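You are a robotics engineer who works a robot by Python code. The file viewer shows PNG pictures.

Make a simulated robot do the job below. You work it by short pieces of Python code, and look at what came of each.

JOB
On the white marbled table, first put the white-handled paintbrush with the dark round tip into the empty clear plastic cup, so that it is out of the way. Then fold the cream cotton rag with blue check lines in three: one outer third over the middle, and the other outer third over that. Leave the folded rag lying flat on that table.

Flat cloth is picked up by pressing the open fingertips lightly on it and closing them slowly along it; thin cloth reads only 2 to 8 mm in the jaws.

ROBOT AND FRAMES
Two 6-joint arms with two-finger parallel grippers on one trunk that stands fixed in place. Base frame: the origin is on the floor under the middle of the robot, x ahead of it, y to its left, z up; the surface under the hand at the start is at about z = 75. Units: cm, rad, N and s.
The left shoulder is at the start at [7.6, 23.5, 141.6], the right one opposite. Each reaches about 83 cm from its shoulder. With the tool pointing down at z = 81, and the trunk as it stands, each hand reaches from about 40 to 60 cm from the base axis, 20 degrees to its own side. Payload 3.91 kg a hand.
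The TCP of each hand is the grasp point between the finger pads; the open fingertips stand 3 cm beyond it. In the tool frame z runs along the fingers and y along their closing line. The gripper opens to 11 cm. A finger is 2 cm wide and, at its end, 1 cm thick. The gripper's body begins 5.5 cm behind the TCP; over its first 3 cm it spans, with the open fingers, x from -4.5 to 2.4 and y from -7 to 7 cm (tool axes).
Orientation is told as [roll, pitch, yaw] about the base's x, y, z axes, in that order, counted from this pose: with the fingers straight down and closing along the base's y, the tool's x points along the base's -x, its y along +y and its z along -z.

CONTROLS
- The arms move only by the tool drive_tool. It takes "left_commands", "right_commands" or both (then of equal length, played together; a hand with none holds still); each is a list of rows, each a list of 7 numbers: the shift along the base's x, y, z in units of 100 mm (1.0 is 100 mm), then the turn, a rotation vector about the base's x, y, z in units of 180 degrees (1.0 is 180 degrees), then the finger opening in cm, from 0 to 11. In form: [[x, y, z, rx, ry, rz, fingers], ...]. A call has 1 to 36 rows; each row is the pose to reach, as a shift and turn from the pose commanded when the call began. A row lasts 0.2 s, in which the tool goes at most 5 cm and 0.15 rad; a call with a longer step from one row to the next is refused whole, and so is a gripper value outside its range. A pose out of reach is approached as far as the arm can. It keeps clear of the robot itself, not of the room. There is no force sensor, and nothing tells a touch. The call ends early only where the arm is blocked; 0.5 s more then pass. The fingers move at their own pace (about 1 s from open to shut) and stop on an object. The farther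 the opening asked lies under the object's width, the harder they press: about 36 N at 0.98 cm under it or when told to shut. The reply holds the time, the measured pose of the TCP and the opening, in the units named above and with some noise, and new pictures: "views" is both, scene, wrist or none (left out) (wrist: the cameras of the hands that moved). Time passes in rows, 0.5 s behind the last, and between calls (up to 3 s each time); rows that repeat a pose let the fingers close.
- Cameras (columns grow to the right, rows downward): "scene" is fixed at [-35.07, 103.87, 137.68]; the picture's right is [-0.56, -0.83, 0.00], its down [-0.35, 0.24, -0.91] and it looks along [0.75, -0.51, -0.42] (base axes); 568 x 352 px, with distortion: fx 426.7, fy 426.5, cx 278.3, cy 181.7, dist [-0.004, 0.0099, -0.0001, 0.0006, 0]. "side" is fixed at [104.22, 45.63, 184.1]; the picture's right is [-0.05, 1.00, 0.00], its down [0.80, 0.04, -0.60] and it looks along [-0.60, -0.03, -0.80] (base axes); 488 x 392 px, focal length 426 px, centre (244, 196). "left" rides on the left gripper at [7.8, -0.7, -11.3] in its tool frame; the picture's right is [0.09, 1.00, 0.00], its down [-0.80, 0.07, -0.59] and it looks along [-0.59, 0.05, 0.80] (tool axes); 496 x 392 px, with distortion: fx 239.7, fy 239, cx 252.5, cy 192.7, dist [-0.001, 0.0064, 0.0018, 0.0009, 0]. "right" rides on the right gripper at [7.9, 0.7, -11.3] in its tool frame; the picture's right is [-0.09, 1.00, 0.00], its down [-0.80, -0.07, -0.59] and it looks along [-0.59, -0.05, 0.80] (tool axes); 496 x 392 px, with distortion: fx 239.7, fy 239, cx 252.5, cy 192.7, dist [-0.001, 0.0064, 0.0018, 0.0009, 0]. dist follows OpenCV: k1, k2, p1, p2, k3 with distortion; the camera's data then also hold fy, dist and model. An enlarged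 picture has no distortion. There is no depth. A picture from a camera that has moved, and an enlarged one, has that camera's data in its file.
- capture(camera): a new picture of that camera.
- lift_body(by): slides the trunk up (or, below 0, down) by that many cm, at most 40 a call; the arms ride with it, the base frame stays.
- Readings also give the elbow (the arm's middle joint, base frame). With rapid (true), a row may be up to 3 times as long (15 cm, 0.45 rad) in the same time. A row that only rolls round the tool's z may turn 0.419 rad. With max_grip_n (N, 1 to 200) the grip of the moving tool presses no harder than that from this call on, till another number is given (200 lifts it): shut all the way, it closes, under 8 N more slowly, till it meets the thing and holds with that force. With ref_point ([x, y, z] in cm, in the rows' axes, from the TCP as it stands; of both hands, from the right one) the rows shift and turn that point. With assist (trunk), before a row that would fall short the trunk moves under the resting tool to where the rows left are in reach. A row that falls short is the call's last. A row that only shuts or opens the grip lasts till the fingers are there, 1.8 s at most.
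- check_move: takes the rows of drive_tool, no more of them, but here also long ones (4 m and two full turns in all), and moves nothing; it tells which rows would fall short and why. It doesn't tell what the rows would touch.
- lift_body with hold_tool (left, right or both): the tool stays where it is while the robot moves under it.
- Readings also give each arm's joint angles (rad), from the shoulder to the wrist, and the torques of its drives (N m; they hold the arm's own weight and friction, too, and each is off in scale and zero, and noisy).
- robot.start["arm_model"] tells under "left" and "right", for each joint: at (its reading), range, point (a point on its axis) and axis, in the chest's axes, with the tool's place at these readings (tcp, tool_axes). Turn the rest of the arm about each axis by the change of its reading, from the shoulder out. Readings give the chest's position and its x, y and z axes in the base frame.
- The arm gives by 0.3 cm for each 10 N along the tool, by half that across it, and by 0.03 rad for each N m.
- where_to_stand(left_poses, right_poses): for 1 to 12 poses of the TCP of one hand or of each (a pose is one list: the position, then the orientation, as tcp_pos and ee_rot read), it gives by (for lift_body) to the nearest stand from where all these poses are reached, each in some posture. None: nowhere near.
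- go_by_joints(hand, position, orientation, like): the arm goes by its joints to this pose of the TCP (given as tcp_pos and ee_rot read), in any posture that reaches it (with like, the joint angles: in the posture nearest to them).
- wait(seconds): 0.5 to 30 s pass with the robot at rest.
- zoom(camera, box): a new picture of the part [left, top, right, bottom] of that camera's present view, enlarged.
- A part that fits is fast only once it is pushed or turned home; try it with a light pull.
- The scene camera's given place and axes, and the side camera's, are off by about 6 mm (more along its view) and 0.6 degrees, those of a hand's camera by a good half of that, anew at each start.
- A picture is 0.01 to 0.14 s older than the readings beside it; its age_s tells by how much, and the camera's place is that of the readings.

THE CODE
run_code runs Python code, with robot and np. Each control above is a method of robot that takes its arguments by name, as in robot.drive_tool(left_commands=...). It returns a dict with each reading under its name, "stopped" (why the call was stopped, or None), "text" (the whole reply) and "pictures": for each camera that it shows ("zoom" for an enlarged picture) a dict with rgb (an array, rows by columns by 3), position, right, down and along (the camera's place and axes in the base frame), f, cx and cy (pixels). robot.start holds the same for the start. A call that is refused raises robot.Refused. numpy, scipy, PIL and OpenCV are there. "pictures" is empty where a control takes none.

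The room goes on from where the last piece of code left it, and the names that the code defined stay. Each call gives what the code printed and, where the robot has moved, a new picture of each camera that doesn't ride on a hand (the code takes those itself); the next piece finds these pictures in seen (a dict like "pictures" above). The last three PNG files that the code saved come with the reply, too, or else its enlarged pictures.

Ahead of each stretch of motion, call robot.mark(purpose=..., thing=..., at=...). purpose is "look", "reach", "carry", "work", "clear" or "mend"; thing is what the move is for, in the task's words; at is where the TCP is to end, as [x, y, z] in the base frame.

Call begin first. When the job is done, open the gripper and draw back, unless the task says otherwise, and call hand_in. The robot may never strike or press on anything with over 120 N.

Request:
begin()

```text
The code runs in /workdir/runs/start0.
clock: 0.0
left_tcp_pos: [32.08, 44.08, 116.54]
left_ee_rot: [-0.002, 0.002, -0.001]
left_gripper_width: 11.0
left_joint angles: [-0.258, 1.595, 0.0, 2.239, 1.436, -1.356, 0.623]
left_joint torques: [6.3, 13.56, -0.92, 1.82, 0.06, -0.02, -0.06]
left_elbow: [7.24, 58.83, 141.91]
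right_tcp_pos: [59.89, 5.16, 115.93]
right_ee_rot: [-0.002, 0.002, -0.002]
right_gripper_width: 11.02
right_joint angles: [1.026, -0.349, 0.0, 1.033, -0.087, -2.009, 0.468]
right_joint torques: [17.42, -2.06, -0.74, 5.46, -0.12, 0.07, 0.09]
right_elbow: [35.28, -7.6, 124.63]
trunk travel left (down, up): [-91.1, 2.9]
chest position: [0.45, 0.37, 141.56]
chest axes: [[1.0, -0.0002, -0.0035], [0.0002, 1.0, -0.0028], [0.0035, 0.0028, 1.0]]
at 0 s; pictures: scene, side
```

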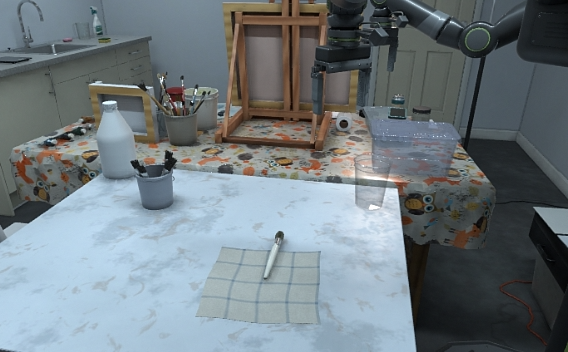

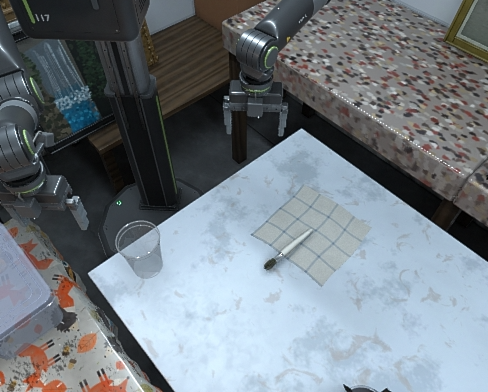

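```python
import cv2, json
from PIL import Image
st=robot.start
print(st.keys())
print({k:(v if k!='pictures' else None) for k,v in st.items() if k not in('text',)})
for k,p in st['pictures'].items():
    print(k,{a:b for a,b in p.items() if a!='rgb'})
z1=robot.zoom(camera='side',box=[240,170,380,300])
z2=robot.zoom(camera='scene',box=[180,215,340,335])
z3=robot.zoom(camera='side',box=[90,200,200,300])
print({a:b for a,b in z1['pictures']['zoom'].items() if a!='rgb'}, z1['pictures']['zoom']['rgb'].shape)
```

```text
dict_keys(['stopped', 'text', 'clock', 'left_tcp_pos', 'left_ee_rot', 'left_gripper_width', 'left_joint angles', 'left_joint torques', 'left_elbow', 'right_tcp_pos', 'right_ee_rot', 'right_gripper_width', 'right_joint angles', 'right_joint torques', 'right_elbow', 'trunk travel left (down, up)', 'chest position', 'chest axes', 'pictures', 'arm_model'])
{'stopped': None, 'clock': 0.0, 'left_tcp_pos': [32.08, 44.08, 116.54], 'left_ee_rot': [-0.002, 0.002, -0.001], 'left_gripper_width': 11.0, 'left_joint angles': [-0.258, 1.595, 0.0, 2.239, 1.436, -1.356, 0.623], 'left_joint torques': [6.3, 13.56, -0.92, 1.82, 0.06, -0.02, -0.06], 'left_elbow': [7.24, 58.83, 141.91], 'right_tcp_pos': [59.89, 5.16, 115.93], 'right_ee_rot': [-0.002, 0.002, -0.002], 'right_gripper_width': 11.02, 'right_joint angles': [1.026, -0.349, 0.0, 1.033, -0.087, -2.009, 0.468], 'right_joint torques': [17.42, -2.06, -0.74, 5.46, -0.12, 0.07, 0.09], 'right_elbow': [35.28, -7.6, 124.63], 'trunk travel left (down, up)': [-91.1, 2.9], 'chest position': [0.45, 0.37, 141.56], 'chest axes': [[1.0, -0.0002, -0.0035], [0.0002, 1.0, -0.0028], [0.0035, 0.0028, 1.0]], 'pictures': None, 'arm_model': {'left': {'at': [-0.25761, 1.59523, 0.0, 2.23996, 1.43693, -1.35525, 0.62256], 'range': [[-1.15192, 2.96706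], [-0.40143, 2.56563], [0.0, 0.0], [0.03491, 2.51327], [-2.86234, 2.86234], [-2.00713, 2.00713], [-3.00197, 3.00197]], 'point': [[7.5, 16.11, 0.09], [7.06, 23.09, 0.16], [6.46, 33.57, 0.52], [6.99, 58.14, 0.87], [15.48, 54.5, -1.34], [31.15, 43.28, -5.52], [31.17, 43.31, -11.02]], 'axis': [[0.0009, -0.9682, -0.2501], [0.9679, 0.0637, -0.2432], [0.0, 0.0, 0.0], [-0.2449, 0.0192, -0.9694], [-0.7945, 0.569, 0.212], [-0.5834, -0.8122, -0.0064], [-0.0053, -0.0041, 1.0]], 'slides': [False, False, False, False, False, False, False], 'tcp': [31.25, 43.36, -24.52], 'tool_axes': [[-1.0, 0.0004, -0.0053], [0.0004, 1.0, 0.0041], [0.0053, 0.0041, -1.0]]}, 'right': {'at': [1.02556, -0.34907, 0.0, 1.03306, -0.08692, -2.00975, 0.46845], 'range': [[-1.15192, 2.96706], [-0.40143, 2.56563], [0.0, 0.0], [0.03491, 2.51327], [-2.86234, 2.86234], [-2.00713, 2.00713], [-3.00197, 3.00197]], 'point': [[7.5, -16.89, 0.0], [8.98, -23.69, 0.79], [16.41, -19.05, -4.99], [34.79, -7.8, -16.82], [42.95, -3.49, -14.61], [58.84, 4.52, -6.1], [58.87, 4.54, -11.6]], 'axis': [[-0.0009, -0.9696, 0.2447], [-0.5156, -0.2092, -0.8309], [0.0, 0.0, 0.0], [0.4824, -0.8723, -0.0797], [0.8055, 0.4061, 0.4315], [0.4508, -0.8926, -0.0015], [0.0058, 0.0046, -1.0]], 'slides': [False, False, False, False, False, False, False], 'tcp': [58.95, 4.6, -25.1], 'tool_axes': [[-1.0, 0.0008, -0.0058], [0.0008, 1.0, 0.0046], [0.0058, 0.0046, -1.0]]}}}
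scene {'position': array([-35.07, 103.87, 137.68]), 'right': array([-0.5607, -0.828 ,  0.    ]), 'down': array([-0.3518,  0.2382, -0.9053]), 'along': array([ 0.7496, -0.5076, -0.4249]), 'f': 426.7, 'cx': 278.3, 'cy': 181.7, 'fy': 426.5, 'dist': array([-0.004 ,  0.0099, -0.0001,  0.0006,  0.    ]), 'model': 'radial', 'age_s': 0.038}
right {'position': array([ 51.96,   5.8 , 127.29]), 'right': array([ 8.94e-02,  9.96e-01, -8.00e-04]), 'down': array([ 0.8009, -0.0714,  0.5946]), 'along': array([ 0.5921, -0.0538, -0.8041]), 'f': 239.7, 'cx': 252.5, 'cy': 192.7, 'fy': 239.0, 'dist': array([-0.001 ,  0.0064,  0.0018,  0.0009,  0.    ]), 'model': 'radial', 'age_s': 0.025}
left {'position': array([ 24.39,  43.54, 127.99]), 'right': array([-0.0856,  0.9963, -0.0026]), 'down': array([0.8022, 0.0705, 0.5929]), 'along': array([ 0.591 ,  0.0487, -0.8053]), 'f': 239.7, 'cx': 252.5, 'cy': 192.7, 'fy': 239.0, 'dist': array([-0.001 ,  0.0064,  0.0018,  0.0009,  0.    ]), 'model': 'radial', 'age_s': 0.046}
side {'position': array([104.22,  45.63, 184.1 ]), 'right': array([-0.0516,  0.9987,  0.    ]), 'down': array([ 0.796 ,  0.0411, -0.604 ]), 'along': array([-0.6031, -0.0311, -0.797 ]), 'f': 425.6, 'cx': 244.0, 'cy': 196.0, 'age_s': 0.039}
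{'position': array([104.22,  45.63, 184.1 ]), 'right': array([-0.0516,  0.9987,  0.    ]), 'down': array([ 0.796 ,  0.0411, -0.604 ]), 'along': array([-0.6031, -0.0311, -0.797 ]), 'f': 1283.3, 'cx': 45.0, 'cy': 78.4, 'age_s': 0.039} (392, 488, 3)
at 0 s; pictures: 002_zoom.png, 003_zoom.png, 004_zoom.png
```

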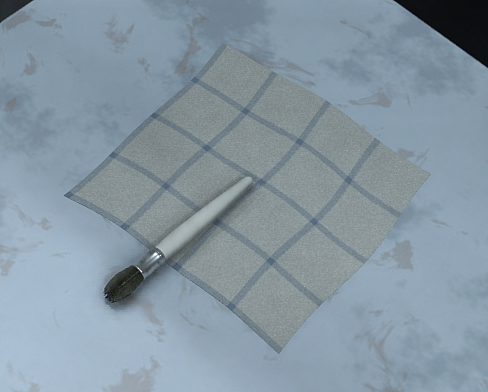

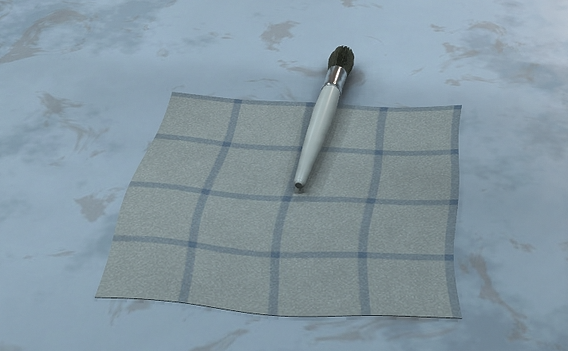

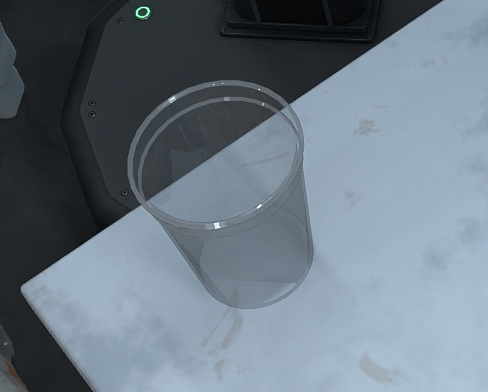

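```python
Z1=z1['pictures']['zoom'];Z2=z2['pictures']['zoom'];Z3=z3['pictures']['zoom']
L0=robot.capture(camera='left')['pictures']['left']
R0=robot.capture(camera='right')['pictures']['right']
Z4=robot.zoom(camera='scene',box=[320,135,430,225])['pictures']['zoom']
def save(p,n,s=2):
    im=Image.fromarray(p['rgb']); im=im.resize((im.width*s,im.height*s),Image.LANCZOS); im.save(n)
save(L0,'L0.png');save(R0,'R0.png');save(Z4,'Z4.png')
```

```text
at 0 s; pictures: L0.png, R0.png, Z4.png
```

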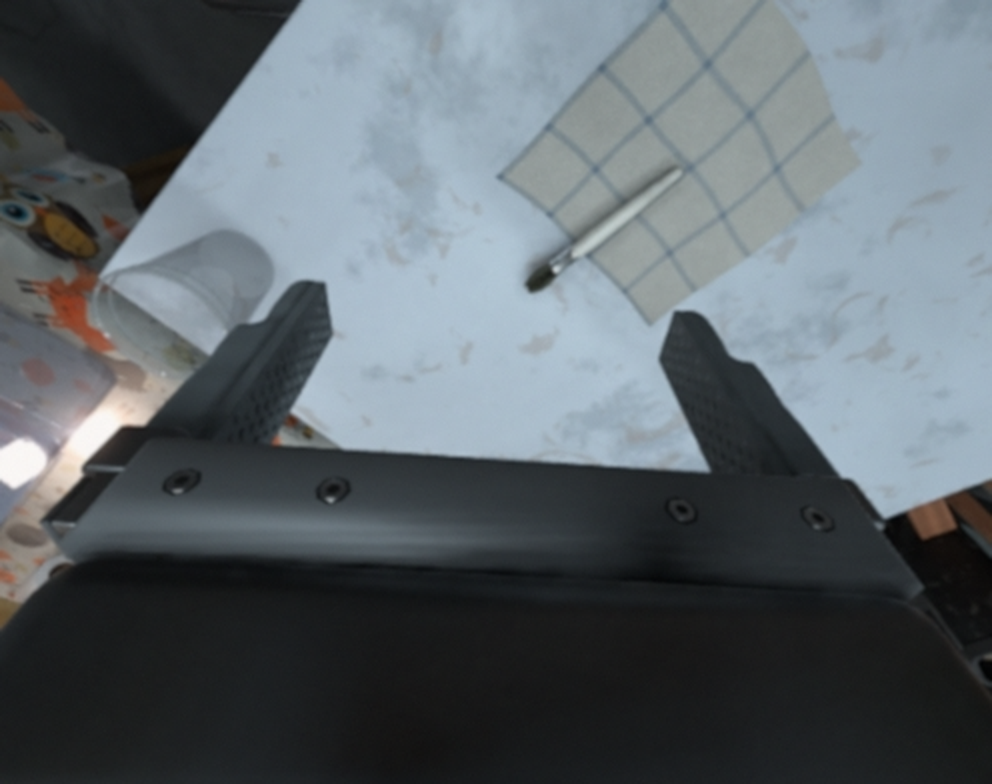

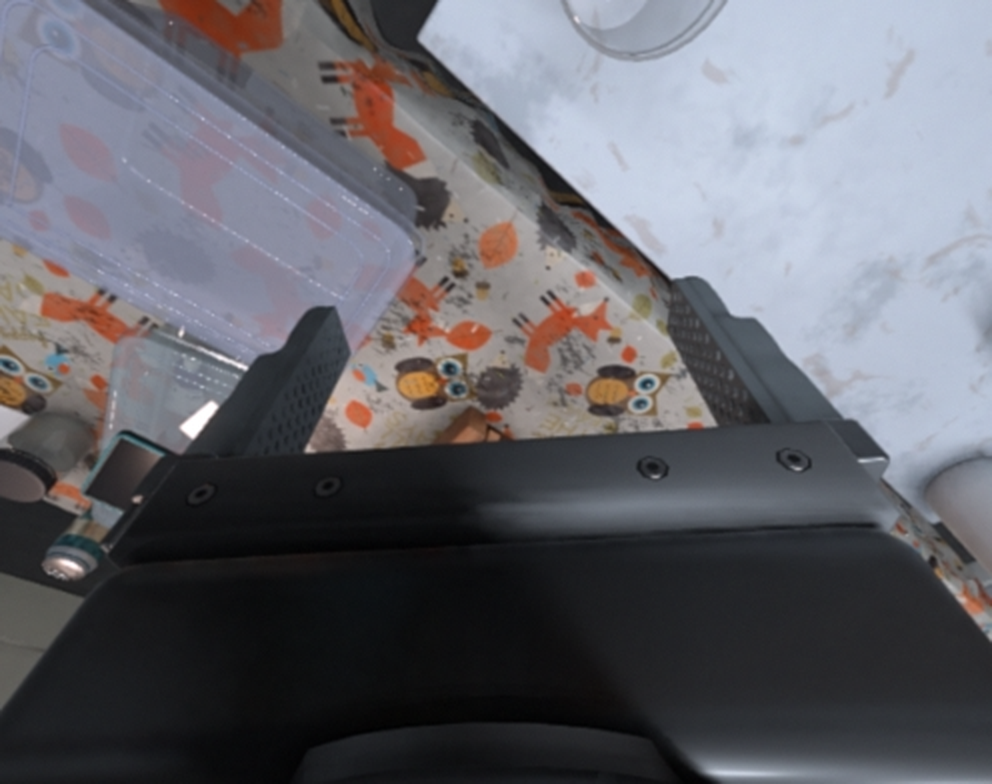

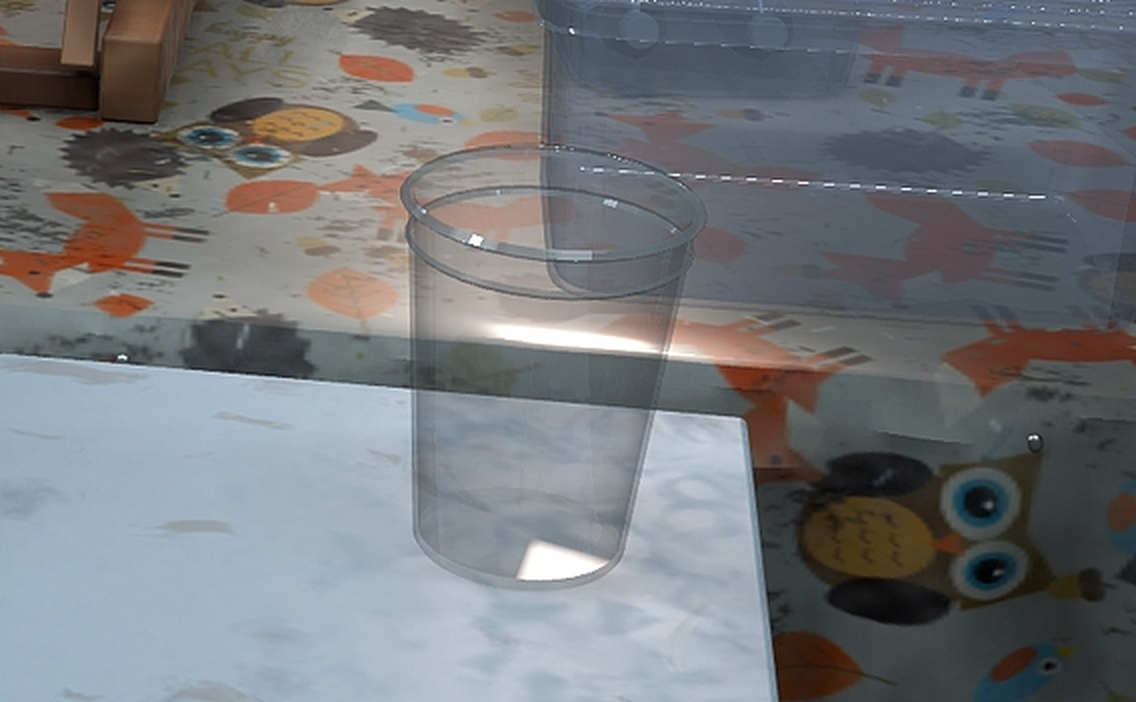

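```python
def ray(p,uv):
    u,v=uv
    fx=p['f'];fy=p.get('fy',fx)
    if p.get('dist') is not None and np.any(p['dist']):
        K=np.array([[fx,0,p['cx']],[0,fy,p['cy']],[0,0,1.]])
        x,y=cv2.undistortPoints(np.array([[[u,v]]],float),K,np.array(p['dist'],float))[0,0]
    else: x,y=(u-p['cx'])/fx,(v-p['cy'])/fy
    d=np.array(p['along'])+x*np.array(p['right'])+y*np.array(p['down'])
    return np.array(p['position'],float),d/np.linalg.norm(d)
def onz(p,uv,z):
    o,d=ray(p,uv); return o+d*(z-o[2])/d[2]
def tri(*obs):
    A=np.zeros((3,3));b=np.zeros(3);rs=[]
    for p,uv in obs:
        o,d=ray(p,uv);M=np.eye(3)-np.outer(d,d);A+=M;b+=M@o;rs.append((o,M))
    X=np.linalg.solve(A,b)
    return X.round(2),[round(float(np.linalg.norm(M@(X-o))),2) for o,M in rs]
def proj(p,X):
    d=np.array(X,float)-p['position'];x=d@p['right']/(d@p['along']);y=d@p['down']/(d@p['along'])
    if p.get('dist') is not None:
        k1,k2,p1,p2,k3=p['dist'];r2=x*x+y*y;k=1+k1*r2+k2*r2*r2+k3*r2**3
        x,y=x*k+2*p1*x*y+p2*(r2+2*x*x),y*k+p1*(r2+2*y*y)+2*p2*x*y
    return np.array([p['cx']+p['f']*x,p['cy']+p.get('fy',p['f'])*y])
h=lambda u,v:((u+.5)/2-.5,(v+.5)/2-.5)
pts={'A':[(Z1,(227,43)),(Z2,(461,318))],
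'B':[(Z1,(431,174)),(Z2,(95,297)),(L0,h(861,161))],
'C':[(Z1,(279,353)),(Z2,(172,92)),(L0,h(651,325))],
'D':[(Z1,(64,195)),(Z2,(461,105)),(L0,h(499,177))],
'handle':[(Z1,(251,180)),(Z2,(299,186)),(L0,h(682,171))],
'ferr':[(Z1,(160,255)),(Z2,(332,86)),(L0,h(572,254))],
'tip':[(Z1,(105,298)),(Z2,(344,48)),(L0,h(528,288))],
'rim':[(Z3,(216,154)),(Z4,h(554,202))],
'bot':[(Z3,(254,259)),(Z4,h(519,538))],
'tcorner':[(Z3,(20,288)),(Z4,h(745,419)),(R0,h(418,39))]}
for k,o in pts.items():
    print(k,tri(*o),[onz(p,uv,75)[:2].round(1) for p,uv in o])
```

```text
A (array([15.11, 60.38, 74.7 ]), [0.71, 0.71]) [array([15.8, 60.9]), array([14.7, 59.9])]
B (array([31.53, 80.39, 74.73]), [0.6, 0.67, 0.22]) [array([31.7, 80.9]), array([30.8, 80. ]), array([31.7, 80.2])]
C (array([51.88, 63.96, 74.78]), [0.55, 0.84, 0.4]) [array([52.1, 64.5]), array([50.8, 63.6]), array([52.2, 64.1])]
D (array([35.87, 43.6 , 74.61]), [0.42, 0.82, 0.6]) [array([36.1, 44. ]), array([34.7, 43.5]), array([36.4, 43.7])]
handle (array([33.58, 62.15, 75.36]), [0.53, 0.9, 0.54]) [array([33.4, 62.7]), array([33.2, 61.4]), array([34.2, 62.5])]
ferr (array([42.99, 52.66, 76.08]), [0.84, 0.89, 0.53]) [array([42.5, 53.6]), array([43.6, 51.2]), array([43.9, 52.7])]
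tip (array([47.7 , 47.95, 75.92]), [0.42, 0.72, 0.41]) [array([47.4, 48.4]), array([48.3, 46.7]), array([48.5, 48.2])]
rim (array([47.21, 14.47, 88.77]), [0.58, 0.58]) [array([39.5, 10.6]), array([ 70.7, -11.9])]
bot (array([47.34, 14.38, 74.11]), [0.56, 0.56]) [array([48.2, 15.1]), array([46.3, 14.9])]
tcorner (array([50.84, -2.35, 73.66]), [0.48, 0.88, 0.82]) [array([51.4, -1.3]), array([48.6, -0.9]), array([51.7, -2. ])]
at 0 s; pictures: none, as the robot has not moved
```

```python
ZL1=robot.zoom(camera='left',box=[250,70,360,160])['pictures']['zoom']
ZL2=robot.zoom(camera='left',box=[35,100,160,200])['pictures']['zoom']
ZR=robot.zoom(camera='right',box=[260,0,380,60])['pictures']['zoom']
ZS=robot.zoom(camera='side',box=[250,215,330,280])['pictures']['zoom']
save(ZL1,'a.png');save(ZL2,'b.png');save(ZS,'c.png')
```

```text
at 0 s; pictures: a.png, b.png, c.png
```

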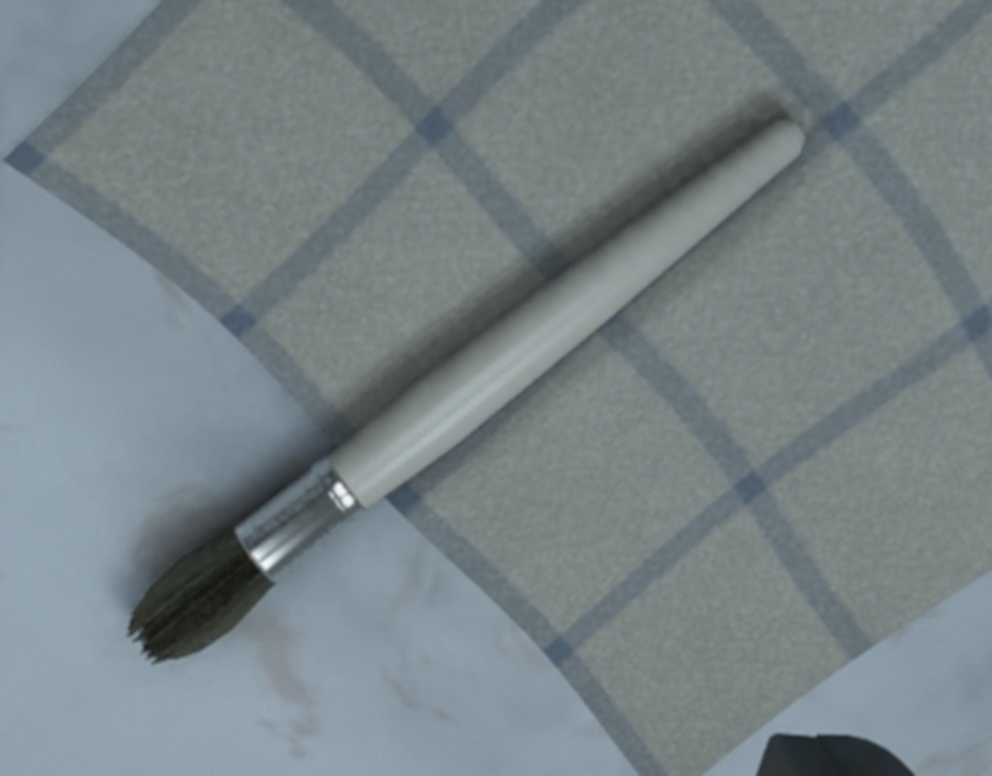

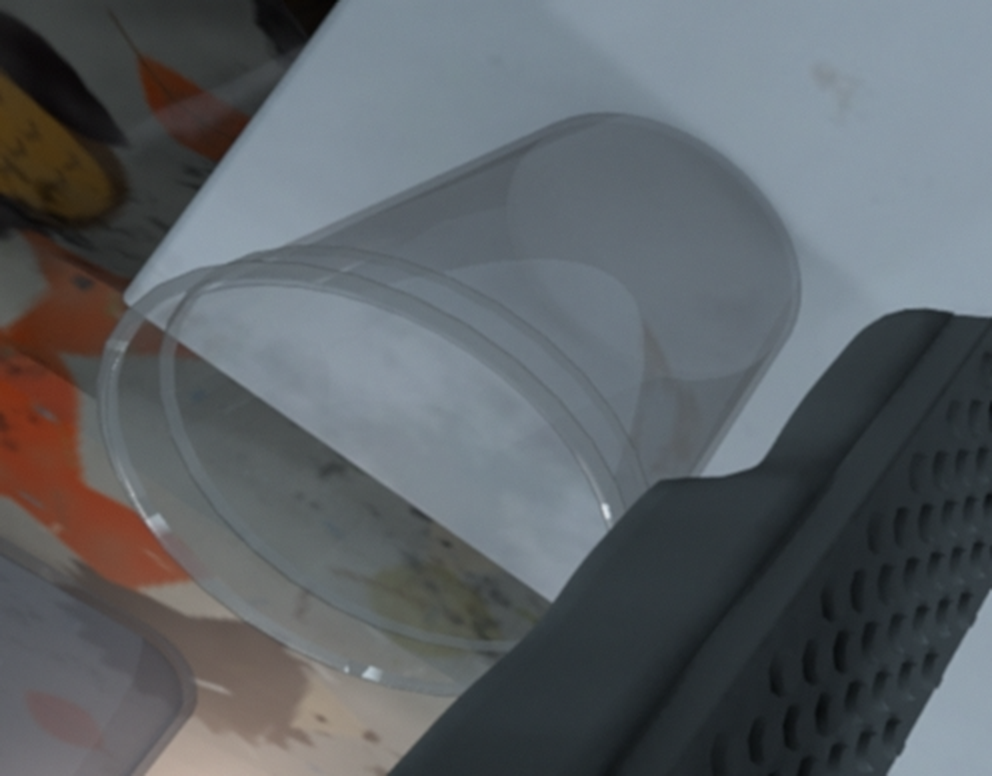

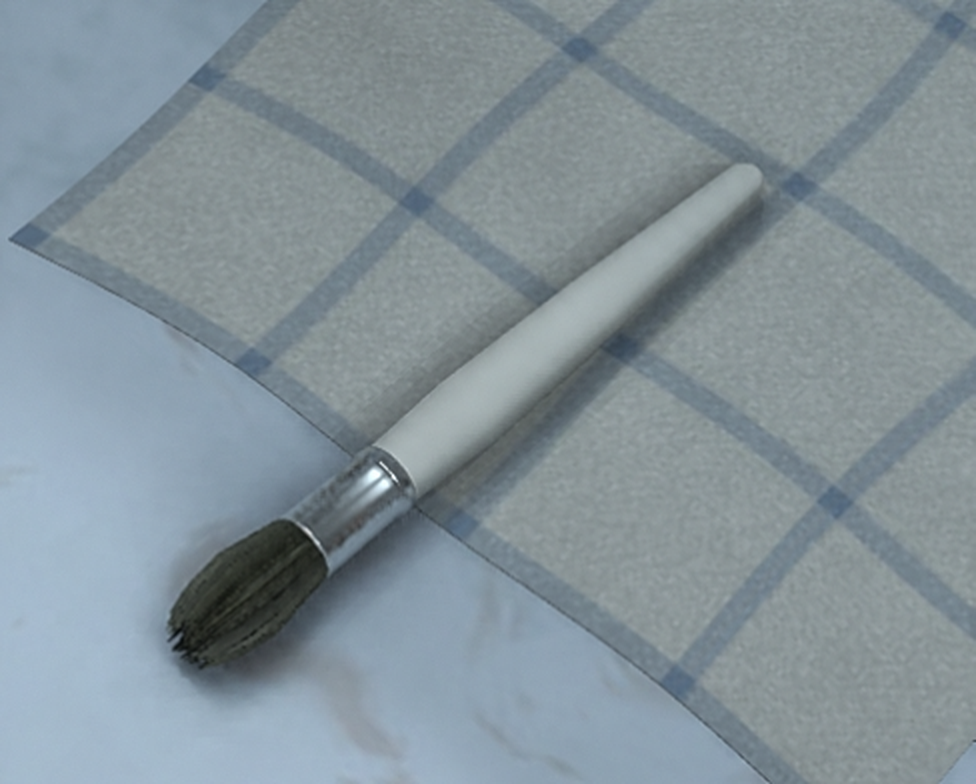

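```python
from scipy.spatial.transform import Rotation as Rot
from scipy.optimize import least_squares
for p,n in [(Z1,'side'),(Z3,'side'),(ZS,'side'),(Z2,'scene'),(Z4,'scene'),(L0,'left'),(ZL1,'left'),(ZL2,'left'),(R0,'right'),(ZR,'right')]: p['cam']=n
CAL={n:np.zeros(6) for n in['side','scene','left','right']}
def cor(p,cal=None):
    c=(cal or CAL)[p['cam']]
    M=np.stack([p['right'],p['down'],p['along']],1)
    U,_,Vt=np.linalg.svd(M);M=U@Vt
    M2=M@Rot.from_rotvec(c[3:]).as_matrix()
    q=dict(p);q['position']=p['position']+M@c[:3];q['right'],q['down'],q['along']=M2.T
    return q
obs={}
def add(p,d,hh=False):
    for k,uv in d.items(): obs.setdefault(k,[]).append((p,np.array(h(*uv) if hh else uv,float)))
add(ZS,dict(G00=(33,236),G10=(252,363),G20=(461,524),G30=(678,683),G01=(206,78),G11=(416,201),G31=(835,502),G12=(580,47),G22=(798,186),G23=(950,24),D=(9,239)),True)
add(ZL1,dict(G00=(27,159),G10=(237,321),G20=(402,499),G30=(558,653),G11=(434,127),G31=(750,489),G22=(840,120),G32=(977,322),D=(4,160)),True)
add(Z2,dict(G00=(457,108),G10=(383,109),G30=(238,101),G01=(454,151),G11=(378,152),G31=(227,143),G12=(370,200),G22=(287,198),G32=(206,191),G23=(275,254),A=(461,318),B=(95,297),C=(172,92),D=(461,105)))
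add(Z1,dict(A=(227,43),B=(431,174),C=(279,353)))
add(L0,dict(B=(861,161),C=(651,325)),True)
add(Z3,dict(T=(20,288)));add(Z4,dict(T=(745,419)),True);add(R0,dict(T=(418,39)),True);add(ZL2,dict(T=(124,298)),True)
rim=[(Z3,[(127,163),(135,128),(172,95),(220,80),(265,88),(295,113),(304,147),(293,184),(260,215),(215,229),(170,222),(138,196)]),
     (Z4,[h(*x) for x in[(401,193),(440,157),(540,143),(640,160),(695,192),(707,217),(660,254),(570,261),(480,248),(420,220)]]),
     (ZL2,[h(*x) for x in[(98,395),(125,315),(200,268),(280,260),(400,289),(520,367),(590,445),(622,510),(112,470),(170,565),(270,648),(370,686),(440,695)]])]
bot=[(Z3,[(245,308),(285,296),(310,270),(215,299)]),(Z4,[h(*x) for x in[(416,545),(460,578),(535,590),(600,578),(622,557)]]),(ZL2,[h(*x) for x in[(610,112),(700,143),(770,205),(800,280)]])]
names=list(obs)
def unpack(x):
    cal={n:x[6*i:6*i+6] for i,n in enumerate(CAL)}
    return cal,x[24],x[25:30],x[30:].reshape(-1,2)
def res(x):
    cal,zt,cup,P=unpack(x);r=[]
    for n in cal:
        s=(0.4,0.007) if n in('side','scene') else (0.22,0.004)
        r+=list(cal[n][:3]/s[0])+list(cal[n][3:]/s[1])
    r.append((zt-75)/1.0)
    for k,xy in zip(names,P):
        for p,uv in obs[k]:
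            q=cor(p,cal);X=np.r_[xy,zt+(0 if k=='T' else .15)]
            r+=list((proj(q,X)-uv)/1.0)
    for p,l in rim:
        q=cor(p,cal)
        for uv in l: r.append((np.linalg.norm(onz(q,uv,cup[2])[:2]-cup[:2])-cup[3])/.1)
    for p,l in bot:
        q=cor(p,cal)
        for uv in l: r.append((np.linalg.norm(onz(q,uv,zt)[:2]-cup[:2])-cup[4])/.15)
    return np.array(r)
x0=np.r_[np.zeros(24),75,47.3,14.4,88.8,5,3.7,np.ravel([onz(*obs[k][0],75)[:2] for k in names])]
s=least_squares(res,x0,loss='soft_l1');cal,zt,cup,P=unpack(s.x)
sd=np.sqrt(np.diag(np.linalg.inv(s.jac.T@s.jac)))
np.set_printoptions(precision=3,suppress=True,linewidth=150)
print(cal,zt,sd[24:30],cup,np.sqrt(np.mean(s.fun**2)));CAL.update(cal)
PP=dict(zip(names,P));print({k:PP[k] for k in 'ABCDT'})
for a,b in['AB','BC','CD','DA']:print(a,b,np.linalg.norm(PP[a]-PP[b]))
for k,o in dict(end=[(ZS,h(757,171)),(ZL1,h(800,127)),(Z2,(299,187))],f0=[(ZS,h(396,472)),(ZL1,h(345,484)),(Z2,(332,88))],f1=[(ZS,h(303,548)),(ZL1,h(254,557)),(Z2,(338,71))],tip=[(ZS,h(180,650)),(ZL1,h(138,648)),(Z2,(344,48))]).items():
    print(k,tri(*[(cor(p),uv) for p,uv in o]))
```

```text
{'side': array([-0.217, -0.048, -0.276,  0.001, -0.003, -0.001]), 'scene': array([-0.126, -0.614,  0.053,  0.003, -0.009, -0.008]), 'left': array([ 0.034, -0.102,  0.158,  0.   ,  0.001, -0.001]), 'right': array([ 0.016, -0.09 , -0.06 ,  0.002,  0.   ,  0.   ])} 75.26752005971218 [0.357 0.223 0.218 0.32  0.033 0.069] [48.328 14.73  90.162  5.798  3.992] 0.7950718756089037
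{'A': array([15.888, 59.866]), 'B': array([31.786, 80.238]), 'C': array([52.204, 63.915]), 'D': array([36.326, 43.442]), 'T': array([51.406, -1.887])}
A B 25.841176219086332
B C 26.140248923478758
C D 25.90856962462684
D A 26.21906086457993
end (array([33.76, 61.99, 76.03]), [0.03, 0.06, 0.06])
f0 (array([43.1 , 52.8 , 76.74]), [0.18, 0.09, 0.12])
f1 (array([45.25, 50.71, 76.67]), [0.08, 0.03, 0.08])
tip (array([48.13, 47.97, 76.68]), [0.05, 0.08, 0.08])
at 0 s; pictures: none, as the robot has not moved
```

```python
R00=np.diag([-1.,1,-1])
def RR(r,p,y): return Rot.from_euler('xyz',np.radians([r,p,y]))
cmd={'p':np.array(st['left_tcp_pos'],float),'R':Rot.from_euler('xyz',st['left_ee_rot']),'g':11.}
def rows_of(poses):
    return [list(map(float,np.r_[(p-cmd['p'])/10,(R*cmd['R'].inv()).as_rotvec()/np.pi,g])) for p,R,g in poses]
def check(poses):
    r=robot.check_move(left_commands=rows_of(poses));print(r['text']);return r
end=np.array([33.76,61.99,76.03]);f1=np.array([45.25,50.71,76.67])
ax=(f1-end)/np.linalg.norm(f1-end);yawb=np.degrees(np.arctan2(ax[1],ax[0]));print(ax,yawb)
G=end+ax*14.8
Rg=RR(0,33,yawb);tz=Rg.apply([0,0,-1]);Pg=G-tz*2.3;print(G,Pg,tz)
for yw in(-45,-70,-90):
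    Rc=RR(0,-33,yw)
    check([(Pg-tz*8,Rg,5),(Pg,Rg,5),(Pg+[0,0,10],Rg,5),(np.array([48,16,110.]),Rc,5),(np.array([48,15,92.]),Rc,5)])
v=(PP['D']+PP['C']-PP['A']-PP['B']);v/=np.linalg.norm(v);yv=np.degrees(np.arctan2(v[1],v[0]));print(v,yv)
cen=np.mean([PP[k] for k in 'ABCD'],0)
def fp(s,z):return np.r_[cen+v*s,z]
for yw in(yv+90,yv-90):
  print('yaw',yw)
  sg=1 if yw>0 else -1
  check([(fp(12,90),RR(0,0,yw),4),(fp(12,78),RR(0,0,yw),4),(fp(3,86),RR(-20*sg,0,yw),4),(fp(-7,78),RR(-45*sg,0,yw),4),(fp(-7,88),RR(0,0,yw),4),(fp(-12,78),RR(0,0,yw),4),(fp(-3,86),RR(20*sg,0,yw),4),(fp(7,78),RR(45*sg,0,yw),4)])
```

```text
[ 0.713 -0.7    0.04 ] -44.47159540734652
[44.313 51.63  76.618] [45.207 50.752 78.547] [-0.389  0.382 -0.839]
left hand would fall short: row 1, 2 (row 1: joint 5 at its end (1 is at the shoulder); short by 25.4 cm and 0.681 rad; another posture of the arm reaches the last pose; with assist the robot looks for a place from which the rows are in reach)
left hand would fall short: row 1, 2 (row 1: joint 5 at its end (1 is at the shoulder); short by 25.4 cm and 0.681 rad; another posture of the arm reaches the last pose; with assist the robot looks for a place from which the rows are in reach)
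left hand would fall short: row 1, 2 (row 1: joint 5 at its end (1 is at the shoulder); short by 25.4 cm and 0.681 rad; another posture of the arm reaches the last pose; with assist the robot looks for a place from which the rows are in reach)
[ 0.78  -0.625] -38.711777741035434
yaw 51.288222258964566
left hand would fall short: row 4, 5, 6, 8 (row 4: joint 3 at its end (1 is at the shoulder); short by 7.4 cm and 0.262 rad; the last pose is in reach with the trunk moved by -20.0 cm; with assist the robot looks for a place from which the rows are in reach)
yaw -128.71177774103543
left hand would fall short: row 4, 5, 6, 8 (row 4: joint 6 at its end (1 is at the shoulder); short by 12.4 cm and 0.489 rad; the last pose is in reach with the trunk moved by -20.0 cm; with assist the robot looks for a place from which the rows are in reach)
at 0 s; pictures: scene, side
```

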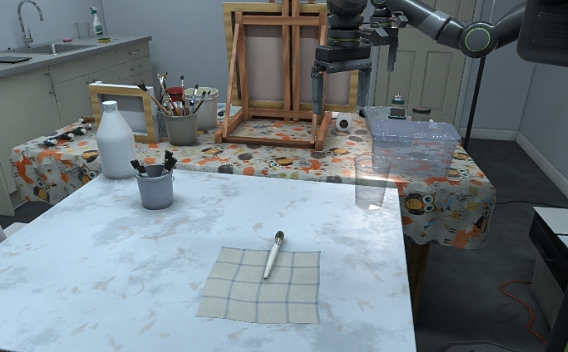

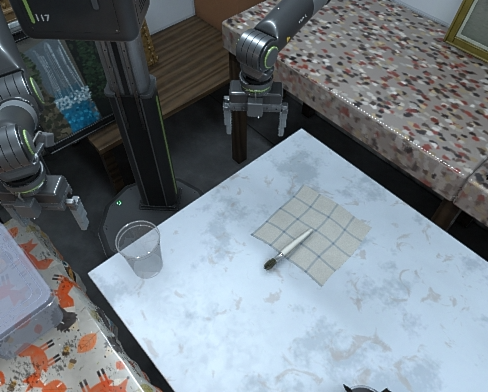

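```python
AM=st['arm_model']['left'];idx=[0,1,3,4,5,6]
chestP=np.array(st['chest position']);chestA=np.array(st['chest axes'])
print(chestP+np.array(AM['tcp'])@chestA, st['left_tcp_pos'])
q0=np.array(AM['at'])[idx];rng=np.array(AM['range'])[idx];pt=np.array(AM['point'])[idx];axs=np.array(AM['axis'])[idx];axs/=np.linalg.norm(axs,axis=1)[:,None]
def fk(q,dz=0,full=False):
    R=np.eye(3);t=np.zeros(3);js=[]
    for i in range(6):
        js.append(chestP+[0,0,dz]+(R@pt[i]+t)@chestA)
        Ri=cv2.Rodrigues(axs[i]*(q[i]-q0[i]))[0];t=t+R@(pt[i]-Ri@pt[i]);R=R@Ri
    p=chestP+[0,0,dz]+(R@np.array(AM['tcp'])+t)@chestA
    M=chestA.T@R@np.array(AM['tool_axes']).T
    return (p,M@R00,js) if full else (p,M@R00)
def ik(p,R,q,dz=0):
    Rm=R.as_matrix()
    def f(q):
        a,M=fk(q,dz);return np.r_[(a-p)/20,cv2.Rodrigues(M@Rm.T)[0].ravel()]
    s=least_squares(f,q,method='lm');return s.x,np.linalg.norm(s.fun)
from scipy.spatial.transform import Slerp
def follow(poses,q,dz=0,start=None,n=6,verbose=True):
    pp,Rp=start if start else (fk(q,dz)[0],Rot.from_matrix(fk(q,dz)[1]))
    worst=9
    for p,R,*_ in poses:
        sl=Slerp([0,1],Rot.concatenate([Rp,R]));m=9;jump=0
        for t in np.linspace(0,1,n+1)[1:]:
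            q2,e=ik(pp+(p-pp)*t,sl(t),q,dz);jump=max(jump,np.abs(q2-q).max());q=q2
            m=min(m,(q-rng[:,0]).min(),(rng[:,1]-q).min(),-e*10 if e>1e-3 else 9)
        if verbose: print(np.round(p,1),q.round(2),'margin %.2f jump %.2f'%(m,jump),'elbow',fk(q,dz,True)[2][2].round(0))
        pp,Rp=p,R;worst=min(worst,m)
    return q,worst
for dz in(0,-10,-20):
  for th in(33,20):
    print('dz',dz,th)
    Rg=RR(0,th,yawb);tz=Rg.apply([0,0,-1]);Pg=G-tz*2.3;Rc=RR(0,th-66,-60)
    follow([(Pg-tz*8,Rg),(Pg,Rg),(Pg+[0,0,10],Rg),(np.array([48,16,110.]),Rc),(np.array([48,15,92.]),Rc)],q0,dz)
```

```text
[ 31.623  43.655 116.809] [32.08, 44.08, 116.54]
dz 0 33
[48.3 47.7 85.3] [ 0.76  0.35  0.12 -0.13 -1.27 -0.85] margin -0.05 jump 0.86 elbow [ 35.  33. 120.]
[45.2 50.8 78.5] [ 0.64  0.37  0.12 -0.11 -1.08 -0.85] margin -1.30 jump 0.03 elbow [ 31.  34. 117.]
[45.2 50.8 88.5] [ 1.04  0.42 -0.51 -0.18 -0.91 -0.86] margin -0.84 jump 0.29 elbow [ 40.  33. 129.]
[ 48.  16. 110.] [ 1.84  0.16 -1.77  1.97 -0.79 -2.86] margin -1.81 jump 0.59 elbow [ 43.  17. 154.]
[48. 15. 92.] [ 1.36  0.05 -1.32  2.13 -0.74 -2.94] margin -1.75 jump 0.10 elbow [ 44.  18. 136.]
dz 0 20
[46.8 49.2 86.3] [ 0.44  0.45  0.78  0.15 -1.48 -0.95] margin 0.07 jump 0.46 elbow [ 25.  38. 114.]
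[44.9 51.1 78.8] [ 0.63  0.42  0.12  0.13 -0.98 -1.01] margin -0.36 jump 0.28 elbow [ 31.  36. 117.]
[44.9 51.1 88.8] [ 1.11  0.5  -0.72  0.09 -0.65 -1.12] margin -0.75 jump 0.24 elbow [ 41.  35. 132.]
[ 48.  16. 110.] [ 1.74  0.24 -1.77  2.03 -1.04 -3.02] margin -1.80 jump 0.55 elbow [ 44.  21. 151.]
[48. 15. 92.] [ 1.27  0.11 -1.27  2.15 -0.99 -3.02] margin -1.74 jump 0.10 elbow [ 43.  21. 133.]
dz -10 33
[48.3 47.7 85.3] [ 0.5   0.42  0.97 -0.06 -1.86 -0.94] margin -0.16 jump 0.53 elbow [ 27.  36. 105.]
[45.2 50.8 78.5] [ 0.47  0.43  0.76 -0.05 -1.62 -0.93] margin 0.18 jump 0.05 elbow [ 26.  37. 104.]
[45.2 50.8 88.5] [ 0.4   0.52  1.18  0.03 -1.98 -0.98] margin 0.03 jump 0.09 elbow [ 24.  40. 105.]
[ 48.  16. 110.] [ 0.48  0.25  2.14  0.85 -2.06 -0.38] margin -0.18 jump 0.28 elbow [ 27.  31. 103.]
[48. 15. 92.] [ 0.16  0.06  1.85  0.55 -1.65 -0.86] margin 0.00 jump 0.10 elbow [16. 25. 97.]
dz -10 20
[46.8 49.2 86.3] [ 0.37  0.54  1.2   0.25 -1.83 -0.92] margin -0.01 jump 0.42 elbow [ 23.  41. 105.]
[44.9 51.1 78.8] [ 0.35  0.51  0.96  0.21 -1.58 -0.95] margin 0.21 jump 0.05 elbow [ 22.  40. 104.]
[44.9 51.1 88.8] [ 0.32  0.62  1.31  0.33 -1.89 -0.91] margin 0.11 jump 0.07 elbow [ 21.  43. 105.]
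[ 48.  16. 110.] [ 0.36  0.36  2.16  1.01 -1.74 -0.38] margin 0.05 jump 0.24 elbow [ 23.  35. 102.]
[48. 15. 92.] [ 0.09  0.14  1.83  0.8  -1.43 -0.91] margin 0.30 jump 0.09 elbow [13. 28. 97.]
dz -20 33
[48.3 47.7 85.3] [ 0.51  0.5   1.27 -0.01 -2.17 -1.  ] margin -0.29 jump 0.52 elbow [27. 39. 96.]
[45.2 50.8 78.5] [ 0.4   0.52  1.18  0.03 -1.98 -0.98] margin -0.13 jump 0.03 elbow [24. 40. 95.]
[45.2 50.8 88.5] [ 0.44  0.63  1.42  0.12 -2.26 -1.  ] margin -0.25 jump 0.05 elbow [24. 43. 97.]
[ 48.  16. 110.] [ 0.74  0.37  2.16  1.13 -2.17 -0.06] margin -0.39 jump 0.27 elbow [ 34.  34. 100.]
[48. 15. 92.] [ 0.31  0.13  2.05  0.65 -1.91 -0.63] margin -0.14 jump 0.10 elbow [21. 27. 89.]
dz -20 20
[46.8 49.2 86.3] [ 0.41  0.66  1.44  0.37 -2.1  -0.87] margin -0.14 jump 0.41 elbow [23. 44. 97.]
[44.9 51.1 78.8] [ 0.32  0.62  1.31  0.33 -1.89 -0.91] margin -0.06 jump 0.04 elbow [21. 43. 95.]
[44.9 51.1 88.8] [ 0.37  0.76  1.52  0.49 -2.14 -0.84] margin -0.13 jump 0.04 elbow [21. 47. 99.]
[ 48.  16. 110.] [ 0.62  0.49  2.22  1.22 -1.84 -0.09] margin -0.16 jump 0.27 elbow [30. 38. 98.]
[48. 15. 92.] [ 0.21  0.22  2.05  0.86 -1.64 -0.64] margin 0.19 jump 0.10 elbow [18. 31. 89.]
at 0 s; pictures: none, as the robot has not moved
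```

```python
u=(PP['B']+PP['C']-PP['A']-PP['D']);u/=np.linalg.norm(u)
def foldposes(d,yw,tilt):
    # d: unit direction from centre to the edge taken
    d3=np.r_[d,0];n=np.cross([0,0,1],-d3)
    out=[]
    for s_,z_,t_ in[(11.5,80,0),(11.5,75.2,0),(8,82,.2),(3,83,.5),(-2,80,.85),(-3.5,76.5,1),(-6,80,1)]:
        R=Rot.from_rotvec(n*np.radians(tilt*t_))*RR(0,0,yw)
        tip=np.r_[cen+d*s_,z_];out.append((tip-R.apply([0,0,-3]),R))
    return out
qg=np.array([0.3,0.6,1.2,0.3,-1.6,-0.9])
for nm,d,yws in[('+v',v,(yv+90,yv-90)),('-v',-v,(yv+90,yv-90)),('+u',u,(yv,yv+180)),('-u',-u,(yv,yv+180))]:
  for yw in yws:
    r=[]
    for dz in(-5,-10,-13,-16,-20,-25):
        ps=foldposes(d,yw,40)
        qs=qg.copy();qs[5]=((np.radians(yw)-0.2+np.pi)%(2*np.pi))-np.pi
        q,e=ik(*ps[0],qs,dz)
        q,w=follow(ps,q,dz,n=2,verbose=False);r.append(round(w,2))
    print(nm,round(yw),r)
```

```text
+v 51 [np.float64(-0.99), np.float64(0.33), np.float64(0.49), np.float64(0.43), np.float64(0.37), np.float64(0.29)]
+v -129 [np.float64(-0.99), np.float64(-0.68), np.float64(-0.52), np.float64(-0.42), np.float64(-0.38), np.float64(-0.39)]
-v 51 [np.float64(-0.13), np.float64(0.24), np.float64(0.13), np.float64(0.03), np.float64(-0.08), np.float64(-0.21)]
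-v -129 [np.float64(-0.32), np.float64(0.09), np.float64(0.13), np.float64(0.03), np.float64(-0.08), np.float64(-0.21)]
+u -39 [np.float64(-2.28), np.float64(-1.16), np.float64(-1.65), np.float64(-1.74), np.float64(0.45), np.float64(0.34)]
+u 141 [np.float64(-2.28), np.float64(-1.15), np.float64(-1.65), np.float64(-1.74), np.float64(-0.0), np.float64(-0.22)]
-u -39 [np.float64(-4.76), np.float64(-3.86), np.float64(-3.38), np.float64(-2.93), np.float64(-2.39), np.float64(-1.81)]
-u 141 [np.float64(-4.75), np.float64(-3.86), np.float64(-3.37), np.float64(-2.92), np.float64(-2.38), np.float64(-1.8)]
at 0 s; pictures: none, as the robot has not moved
```

```python
from scipy.interpolate import PchipInterpolator
def path(wps,step=4.0,turn=0.125,ease=True,nmin=2,start=None):
    """wps: list of (p,R,g); smooth curve from the commanded pose through them"""
    s0=start or (cmd['p'],cmd['R'],cmd['g'])
    W=[s0]+list(wps);Rr=W[len(W)//2][1]
    X=np.array([np.r_[p,(R*Rr.inv()).as_rotvec(),g] for p,R,g in W])
    d=[max(np.linalg.norm(W[i+1][0]-W[i][0])/step,(W[i+1][1]*W[i][1].inv()).magnitude()/turn,.3) for i in range(len(W)-1)]
    T=np.r_[0,np.cumsum(d)];f=PchipInterpolator(T,X)
    tt=np.linspace(0,T[-1],400);Y=f(tt);RY=Rot.from_rotvec(Y[:,3:6])*Rr
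    ds=np.maximum(np.maximum(np.linalg.norm(np.diff(Y[:,:3],axis=0),axis=1)/step,(RY[1:]*RY[:-1].inv()).magnitude()/turn),1e-6)
    S=np.r_[0,np.cumsum(ds)]
    n=max(nmin,int(np.ceil(S[-1]+(1.2 if ease else 0))))
    w=np.ones(n)
    if ease and n>3: w[0]=.55;w[-1]=.35;w[-2]=.85
    ss=np.cumsum(w)/w.sum()*S[-1]
    out=[]
    for s_ in ss:
        y=f(np.interp(s_,S,tt));out.append((y[:3],Rot.from_rotvec(y[3:6])*Rr,float(np.clip(y[6],0,11))))
    return out
TH=25
Rg=RR(0,TH,yawb);tz=Rg.apply([0,0,-1]);Pg=G-tz*2.3
s0=(cmd['p']+[0,0,-10],cmd['R'],11)
q,e=ik(s0[0],s0[1],q0,-10);print(q)
p1=path([(np.array([41,49,93.]),RR(0,10,-30),7),(Pg+[0,0,6],Rg,5)],start=s0)
q,w=follow(p1,q,-10,n=1)
q,w=follow([(Pg,Rg)],q,-10,n=2)
E_t=Rg.inv().apply(end-Pg);Tip_t=Rg.inv().apply(np.array([48.13,47.97,76.68])-Pg)
def by_end(e,pitch,yaw,g=0):
    R=RR(0,pitch,yaw);return (np.array(e,float)-R.apply(E_t),R,g)
CUP=cup[:2].copy()
for yw in(-45,-55):
  bd=np.array([-np.cos(np.radians(yw)),-np.sin(np.radians(yw))])
  p2=path([(Pg+[0,0,5],Rg,0),by_end([38,48,88],-8,yw),by_end([42,28,93.3],-42,yw),by_end(np.r_[CUP+bd*2.2,93.3],-50,yw)],start=(Pg,Rg,0))
  p3=path([by_end(np.r_[CUP+bd*2.7,85],-48,yw),by_end(np.r_[CUP+bd*3.1,76],-39,yw)],start=p2[-1])
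  follow(p2+p3,q,-10,n=1)
  for p,R,g in (p2+p3)[-12:]:
    pts_=[p+R.apply(x)*1 for x in[Tip_t,E_t]]+[p+(R.as_matrix()@R00)@np.array([x,y,z]) for x in(-4.5,2.4) for y in(-7,-3,0,3,7) for z in(-5.5,-8.5,-12)]
    print(pts_[1].round(1),[round(min(np.linalg.norm(a-np.array(b)) for a in pts_),1) for b in([52,5.8,117.3],[57.5,12.2,112],[59,12,105])])
```

```text
[-0.229  1.55   2.214  1.428 -1.403  0.595]
[ 33.2  44.7 105. ] [-0.15  1.38  2.16  1.34 -1.56  0.47] margin 0.36 jump 0.17 elbow [  8.  58. 125.]
[ 35.2  45.9 102.2] [-0.05  1.18  2.04  1.2  -1.74  0.24] margin 0.27 jump 0.23 elbow [  9.  56. 118.]
[37.2 47.  99.3] [ 0.02  1.03  1.92  1.05 -1.84  0.01] margin 0.16 jump 0.23 elbow [ 11.  53. 113.]
[39.  48.  96.4] [ 0.09  0.9   1.78  0.89 -1.9  -0.22] margin 0.11 jump 0.23 elbow [ 13.  51. 110.]
[40.8 48.9 93.3] [ 0.16  0.8   1.63  0.73 -1.92 -0.45] margin 0.09 jump 0.22 elbow [ 15.  48. 108.]
[42.4 49.7 90.4] [ 0.22  0.7   1.48  0.56 -1.91 -0.65] margin 0.10 jump 0.20 elbow [ 17.  46. 106.]
[43.7 50.3 87.7] [ 0.28  0.62  1.33  0.38 -1.88 -0.8 ] margin 0.13 jump 0.18 elbow [ 19.  43. 105.]
[44.6 50.8 85.6] [ 0.33  0.56  1.2   0.23 -1.84 -0.91] margin 0.17 jump 0.15 elbow [ 21.  41. 104.]
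[45.  50.9 84.7] [ 0.36  0.54  1.14  0.17 -1.81 -0.94] margin 0.19 jump 0.06 elbow [ 22.  41. 104.]
[45.  50.9 78.7] [ 0.4   0.48  0.9   0.11 -1.6  -0.95] margin 0.29 jump 0.13 elbow [ 24.  39. 104.]
[45.  50.9 80.8] [ 0.38  0.5   1.    0.13 -1.68 -0.95] margin 0.32 jump 0.10 elbow [ 23.  39. 104.]
[45.  50.9 84.6] [ 0.36  0.54  1.14  0.17 -1.81 -0.94] margin 0.20 jump 0.15 elbow [ 22.  41. 104.]
[45.2 49.6 88.2] [ 0.33  0.58  1.31  0.28 -1.91 -0.9 ] margin 0.10 jump 0.16 elbow [ 21.  42. 105.]
[45.6 47.5 91.2] [ 0.31  0.62  1.46  0.43 -1.95 -0.82] margin 0.05 jump 0.15 elbow [ 20.  43. 105.]
[45.9 45.2 93.7] [ 0.29  0.66  1.58  0.58 -1.96 -0.73] margin 0.05 jump 0.15 elbow [ 19.  44. 106.]
[46.1 42.8 95.9] [ 0.27  0.7   1.69  0.72 -1.93 -0.64] margin 0.08 jump 0.14 elbow [ 19.  46. 106.]
[46.3 40.4 98.2] [ 0.25  0.73  1.79  0.85 -1.88 -0.54] margin 0.13 jump 0.13 elbow [ 18.  46. 107.]
[ 46.2  37.9 100.6] [ 0.23  0.77  1.89  0.97 -1.81 -0.44] margin 0.19 jump 0.12 elbow [ 17.  48. 108.]
[ 45.9  35.5 102.9] [ 0.21  0.82  1.99  1.07 -1.72 -0.35] margin 0.29 jump 0.10 elbow [ 16.  49. 109.]
[ 45.5  33.  105.2] [ 0.19  0.85  2.08  1.14 -1.62 -0.27] margin 0.39 jump 0.11 elbow [ 16.  50. 109.]
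[ 45.   30.3 107.2] [ 0.17  0.86  2.17  1.17 -1.52 -0.19] margin 0.34 jump 0.10 elbow [ 15.  50. 110.]
[ 44.7  26.8 108.6] [ 0.16  0.81  2.26  1.13 -1.46 -0.14] margin 0.25 jump 0.09 elbow [ 15.  49. 108.]
[ 44.9  23.1 109. ] [ 0.18  0.64  2.31  1.03 -1.52 -0.13] margin 0.21 jump 0.16 elbow [ 16.  44. 104.]
[ 46.   19.4 109.1] [ 0.22  0.45  2.31  0.9  -1.6  -0.18] margin 0.20 jump 0.19 elbow [ 18.  38. 101.]
[ 47.3  16.5 109.2] [ 0.25  0.29  2.29  0.78 -1.66 -0.24] margin 0.22 jump 0.16 elbow [ 19.  33. 100.]
[ 47.8  15.2 109.2] [ 0.27  0.22  2.28  0.73 -1.68 -0.27] margin 0.24 jump 0.07 elbow [20. 31. 99.]
[ 47.8  15.2 107.1] [ 0.22  0.19  2.25  0.71 -1.64 -0.34] margin 0.27 jump 0.07 elbow [18. 30. 98.]
[ 47.9  15.2 103.3] [ 0.15  0.14  2.18  0.66 -1.57 -0.45] margin 0.33 jump 0.11 elbow [15. 28. 98.]
[47.9 15.1 99.5] [ 0.09  0.1   2.1   0.62 -1.51 -0.55] margin 0.41 jump 0.10 elbow [13. 27. 97.]
[48.4 14.7 95.7] [ 0.08  0.05  2.01  0.55 -1.47 -0.63] margin 0.45 jump 0.10 elbow [13. 25. 97.]
[49.  14.  92.6] [ 0.09 -0.    1.91  0.47 -1.45 -0.69] margin 0.40 jump 0.10 elbow [13. 23. 97.]
[49.3 13.7 91.3] [ 0.09 -0.02  1.87  0.44 -1.45 -0.7 ] margin 0.38 jump 0.04 elbow [13. 23. 97.]
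[40.8 34.5 92.3] [np.float64(22.4), np.float64(18.2), np.float64(19.7)]
[41.7 29.8 93.2] [np.float64(19.9), np.float64(15.8), np.float64(18.3)]
[42.8 25.2 93.3] [np.float64(16.4), np.float64(13.3), np.float64(16.3)]
[44.5 21.  93.3] [np.float64(12.8), np.float64(10.4), np.float64(14.1)]
[46.1 17.6 93.3] [np.float64(9.9), np.float64(8.3), np.float64(12.5)]
[46.8 16.3 93.3] [np.float64(8.8), np.float64(7.6), np.float64(12.0)]
[46.7 16.3 91.2] [np.float64(10.0), np.float64(7.6), np.float64(10.7)]
[46.6 16.5 87.4] [np.float64(12.8), np.float64(9.0), np.float64(9.1)]
[46.3 16.7 83.7] [np.float64(15.1), np.float64(11.4), np.float64(9.0)]
[46.2 16.8 80. ] [np.float64(16.9), np.float64(12.8), np.float64(10.1)]
[46.2 16.9 77.1] [np.float64(17.7), np.float64(13.8), np.float64(10.2)]
[46.1 16.9 76. ] [np.float64(18.0), np.float64(13.9), np.float64(10.5)]
[45.  50.9 80.8] [ 0.38  0.5   1.    0.13 -1.68 -0.95] margin 0.32 jump 0.10 elbow [ 23.  39. 104.]
[45.  50.9 84.7] [ 0.35  0.54  1.15  0.17 -1.81 -0.94] margin 0.20 jump 0.15 elbow [ 22.  41. 104.]
[45.  49.5 88.2] [ 0.32  0.58  1.32  0.27 -1.91 -0.93] margin 0.10 jump 0.18 elbow [ 21.  42. 105.]
[44.9 47.1 91.1] [ 0.29  0.62  1.49  0.42 -1.96 -0.89] margin 0.04 jump 0.17 elbow [ 20.  43. 105.]
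[44.9 44.7 93.5] [ 0.26  0.65  1.62  0.56 -1.98 -0.83] margin 0.03 jump 0.15 elbow [ 19.  44. 105.]
[44.8 42.1 95.6] [ 0.24  0.68  1.74  0.71 -1.96 -0.76] margin 0.05 jump 0.14 elbow [ 18.  45. 106.]
[44.8 39.6 97.8] [ 0.22  0.72  1.84  0.84 -1.92 -0.69] margin 0.09 jump 0.14 elbow [ 17.  46. 106.]
[ 44.7  37.  100.2] [ 0.21  0.76  1.93  0.98 -1.86 -0.59] margin 0.15 jump 0.13 elbow [ 17.  47. 107.]
[ 44.6  34.7 102.6] [ 0.2   0.8   2.01  1.1  -1.77 -0.5 ] margin 0.24 jump 0.12 elbow [ 16.  48. 108.]
[ 44.4  32.4 104.8] [ 0.19  0.84  2.07  1.19 -1.66 -0.43] margin 0.35 jump 0.11 elbow [ 16.  49. 109.]
[ 44.3  29.9 106.9] [ 0.18  0.86  2.14  1.26 -1.55 -0.37] margin 0.37 jump 0.11 elbow [ 15.  50. 110.]
[ 44.1  26.8 108.5] [ 0.18  0.83  2.2   1.27 -1.48 -0.32] margin 0.31 jump 0.08 elbow [ 15.  49. 109.]
[ 44.4  23.  109. ] [ 0.19  0.69  2.25  1.19 -1.5  -0.29] margin 0.26 jump 0.14 elbow [ 16.  46. 106.]
[ 45.8  19.4 109.1] [ 0.24  0.51  2.24  1.08 -1.57 -0.31] margin 0.27 jump 0.18 elbow [ 18.  40. 103.]
[ 47.3  16.5 109.2] [ 0.28  0.37  2.22  0.97 -1.63 -0.35] margin 0.30 jump 0.15 elbow [ 20.  36. 101.]
[ 47.9  15.3 109.2] [ 0.3   0.31  2.2   0.93 -1.65 -0.37] margin 0.31 jump 0.06 elbow [ 21.  34. 100.]
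[ 47.9  15.3 107.1] [ 0.25  0.28  2.17  0.9  -1.63 -0.44] margin 0.34 jump 0.07 elbow [ 19.  33. 100.]
[ 47.9  15.3 103.3] [ 0.19  0.23  2.11  0.85 -1.58 -0.55] margin 0.40 jump 0.12 elbow [17. 31. 98.]
[48.  15.2 99.5] [ 0.14  0.18  2.04  0.79 -1.54 -0.66] margin 0.47 jump 0.11 elbow [15. 30. 98.]
[48.4 14.7 95.7] [ 0.12  0.12  1.95  0.7  -1.52 -0.75] margin 0.49 jump 0.09 elbow [14. 27. 97.]
[48.9 13.9 92.6] [ 0.13  0.06  1.86  0.6  -1.51 -0.81] margin 0.46 jump 0.10 elbow [14. 25. 97.]
[49.1 13.6 91.3] [ 0.13  0.03  1.83  0.56 -1.51 -0.83] margin 0.43 jump 0.04 elbow [15. 24. 97.]
[40.7 35.  92.2] [np.float64(22.9), np.float64(18.3), np.float64(19.7)]
[41.6 30.4 93.1] [np.float64(19.7), np.float64(16.1), np.float64(18.5)]
[42.7 25.5 93.3] [np.float64(16.2), np.float64(13.7), np.float64(16.7)]
[44.6 21.2 93.3] [np.float64(12.7), np.float64(10.8), np.float64(14.5)]
[46.4 17.9 93.3] [np.float64(9.8), np.float64(8.6), np.float64(12.7)]
[47.1 16.5 93.3] [np.float64(8.6), np.float64(7.8), np.float64(12.2)]
[47.  16.6 91.2] [np.float64(9.9), np.float64(7.9), np.float64(10.9)]
[46.9 16.8 87.4] [np.float64(12.7), np.float64(9.3), np.float64(9.4)]
[46.7 17.  83.7] [np.float64(15.4), np.float64(10.5), np.float64(9.3)]
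[46.6 17.2 80. ] [np.float64(17.3), np.float64(12.1), np.float64(9.2)]
[46.6 17.2 77.1] [np.float64(18.0), np.float64(13.1), np.float64(9.2)]
[46.6 17.3 76. ] [np.float64(18.4), np.float64(13.1), np.float64(9.5)]
at 0 s; pictures: none, as the robot has not moved
```

```python
a=robot.zoom(camera='scene',box=[290,0,430,125])
b=robot.zoom(camera='side',box=[0,130,120,250])
c=robot.zoom(camera='side',box=[205,50,305,145])
```

```text
at 0 s; pictures: 018_zoom.png, 019_zoom.png, 020_zoom.png
```

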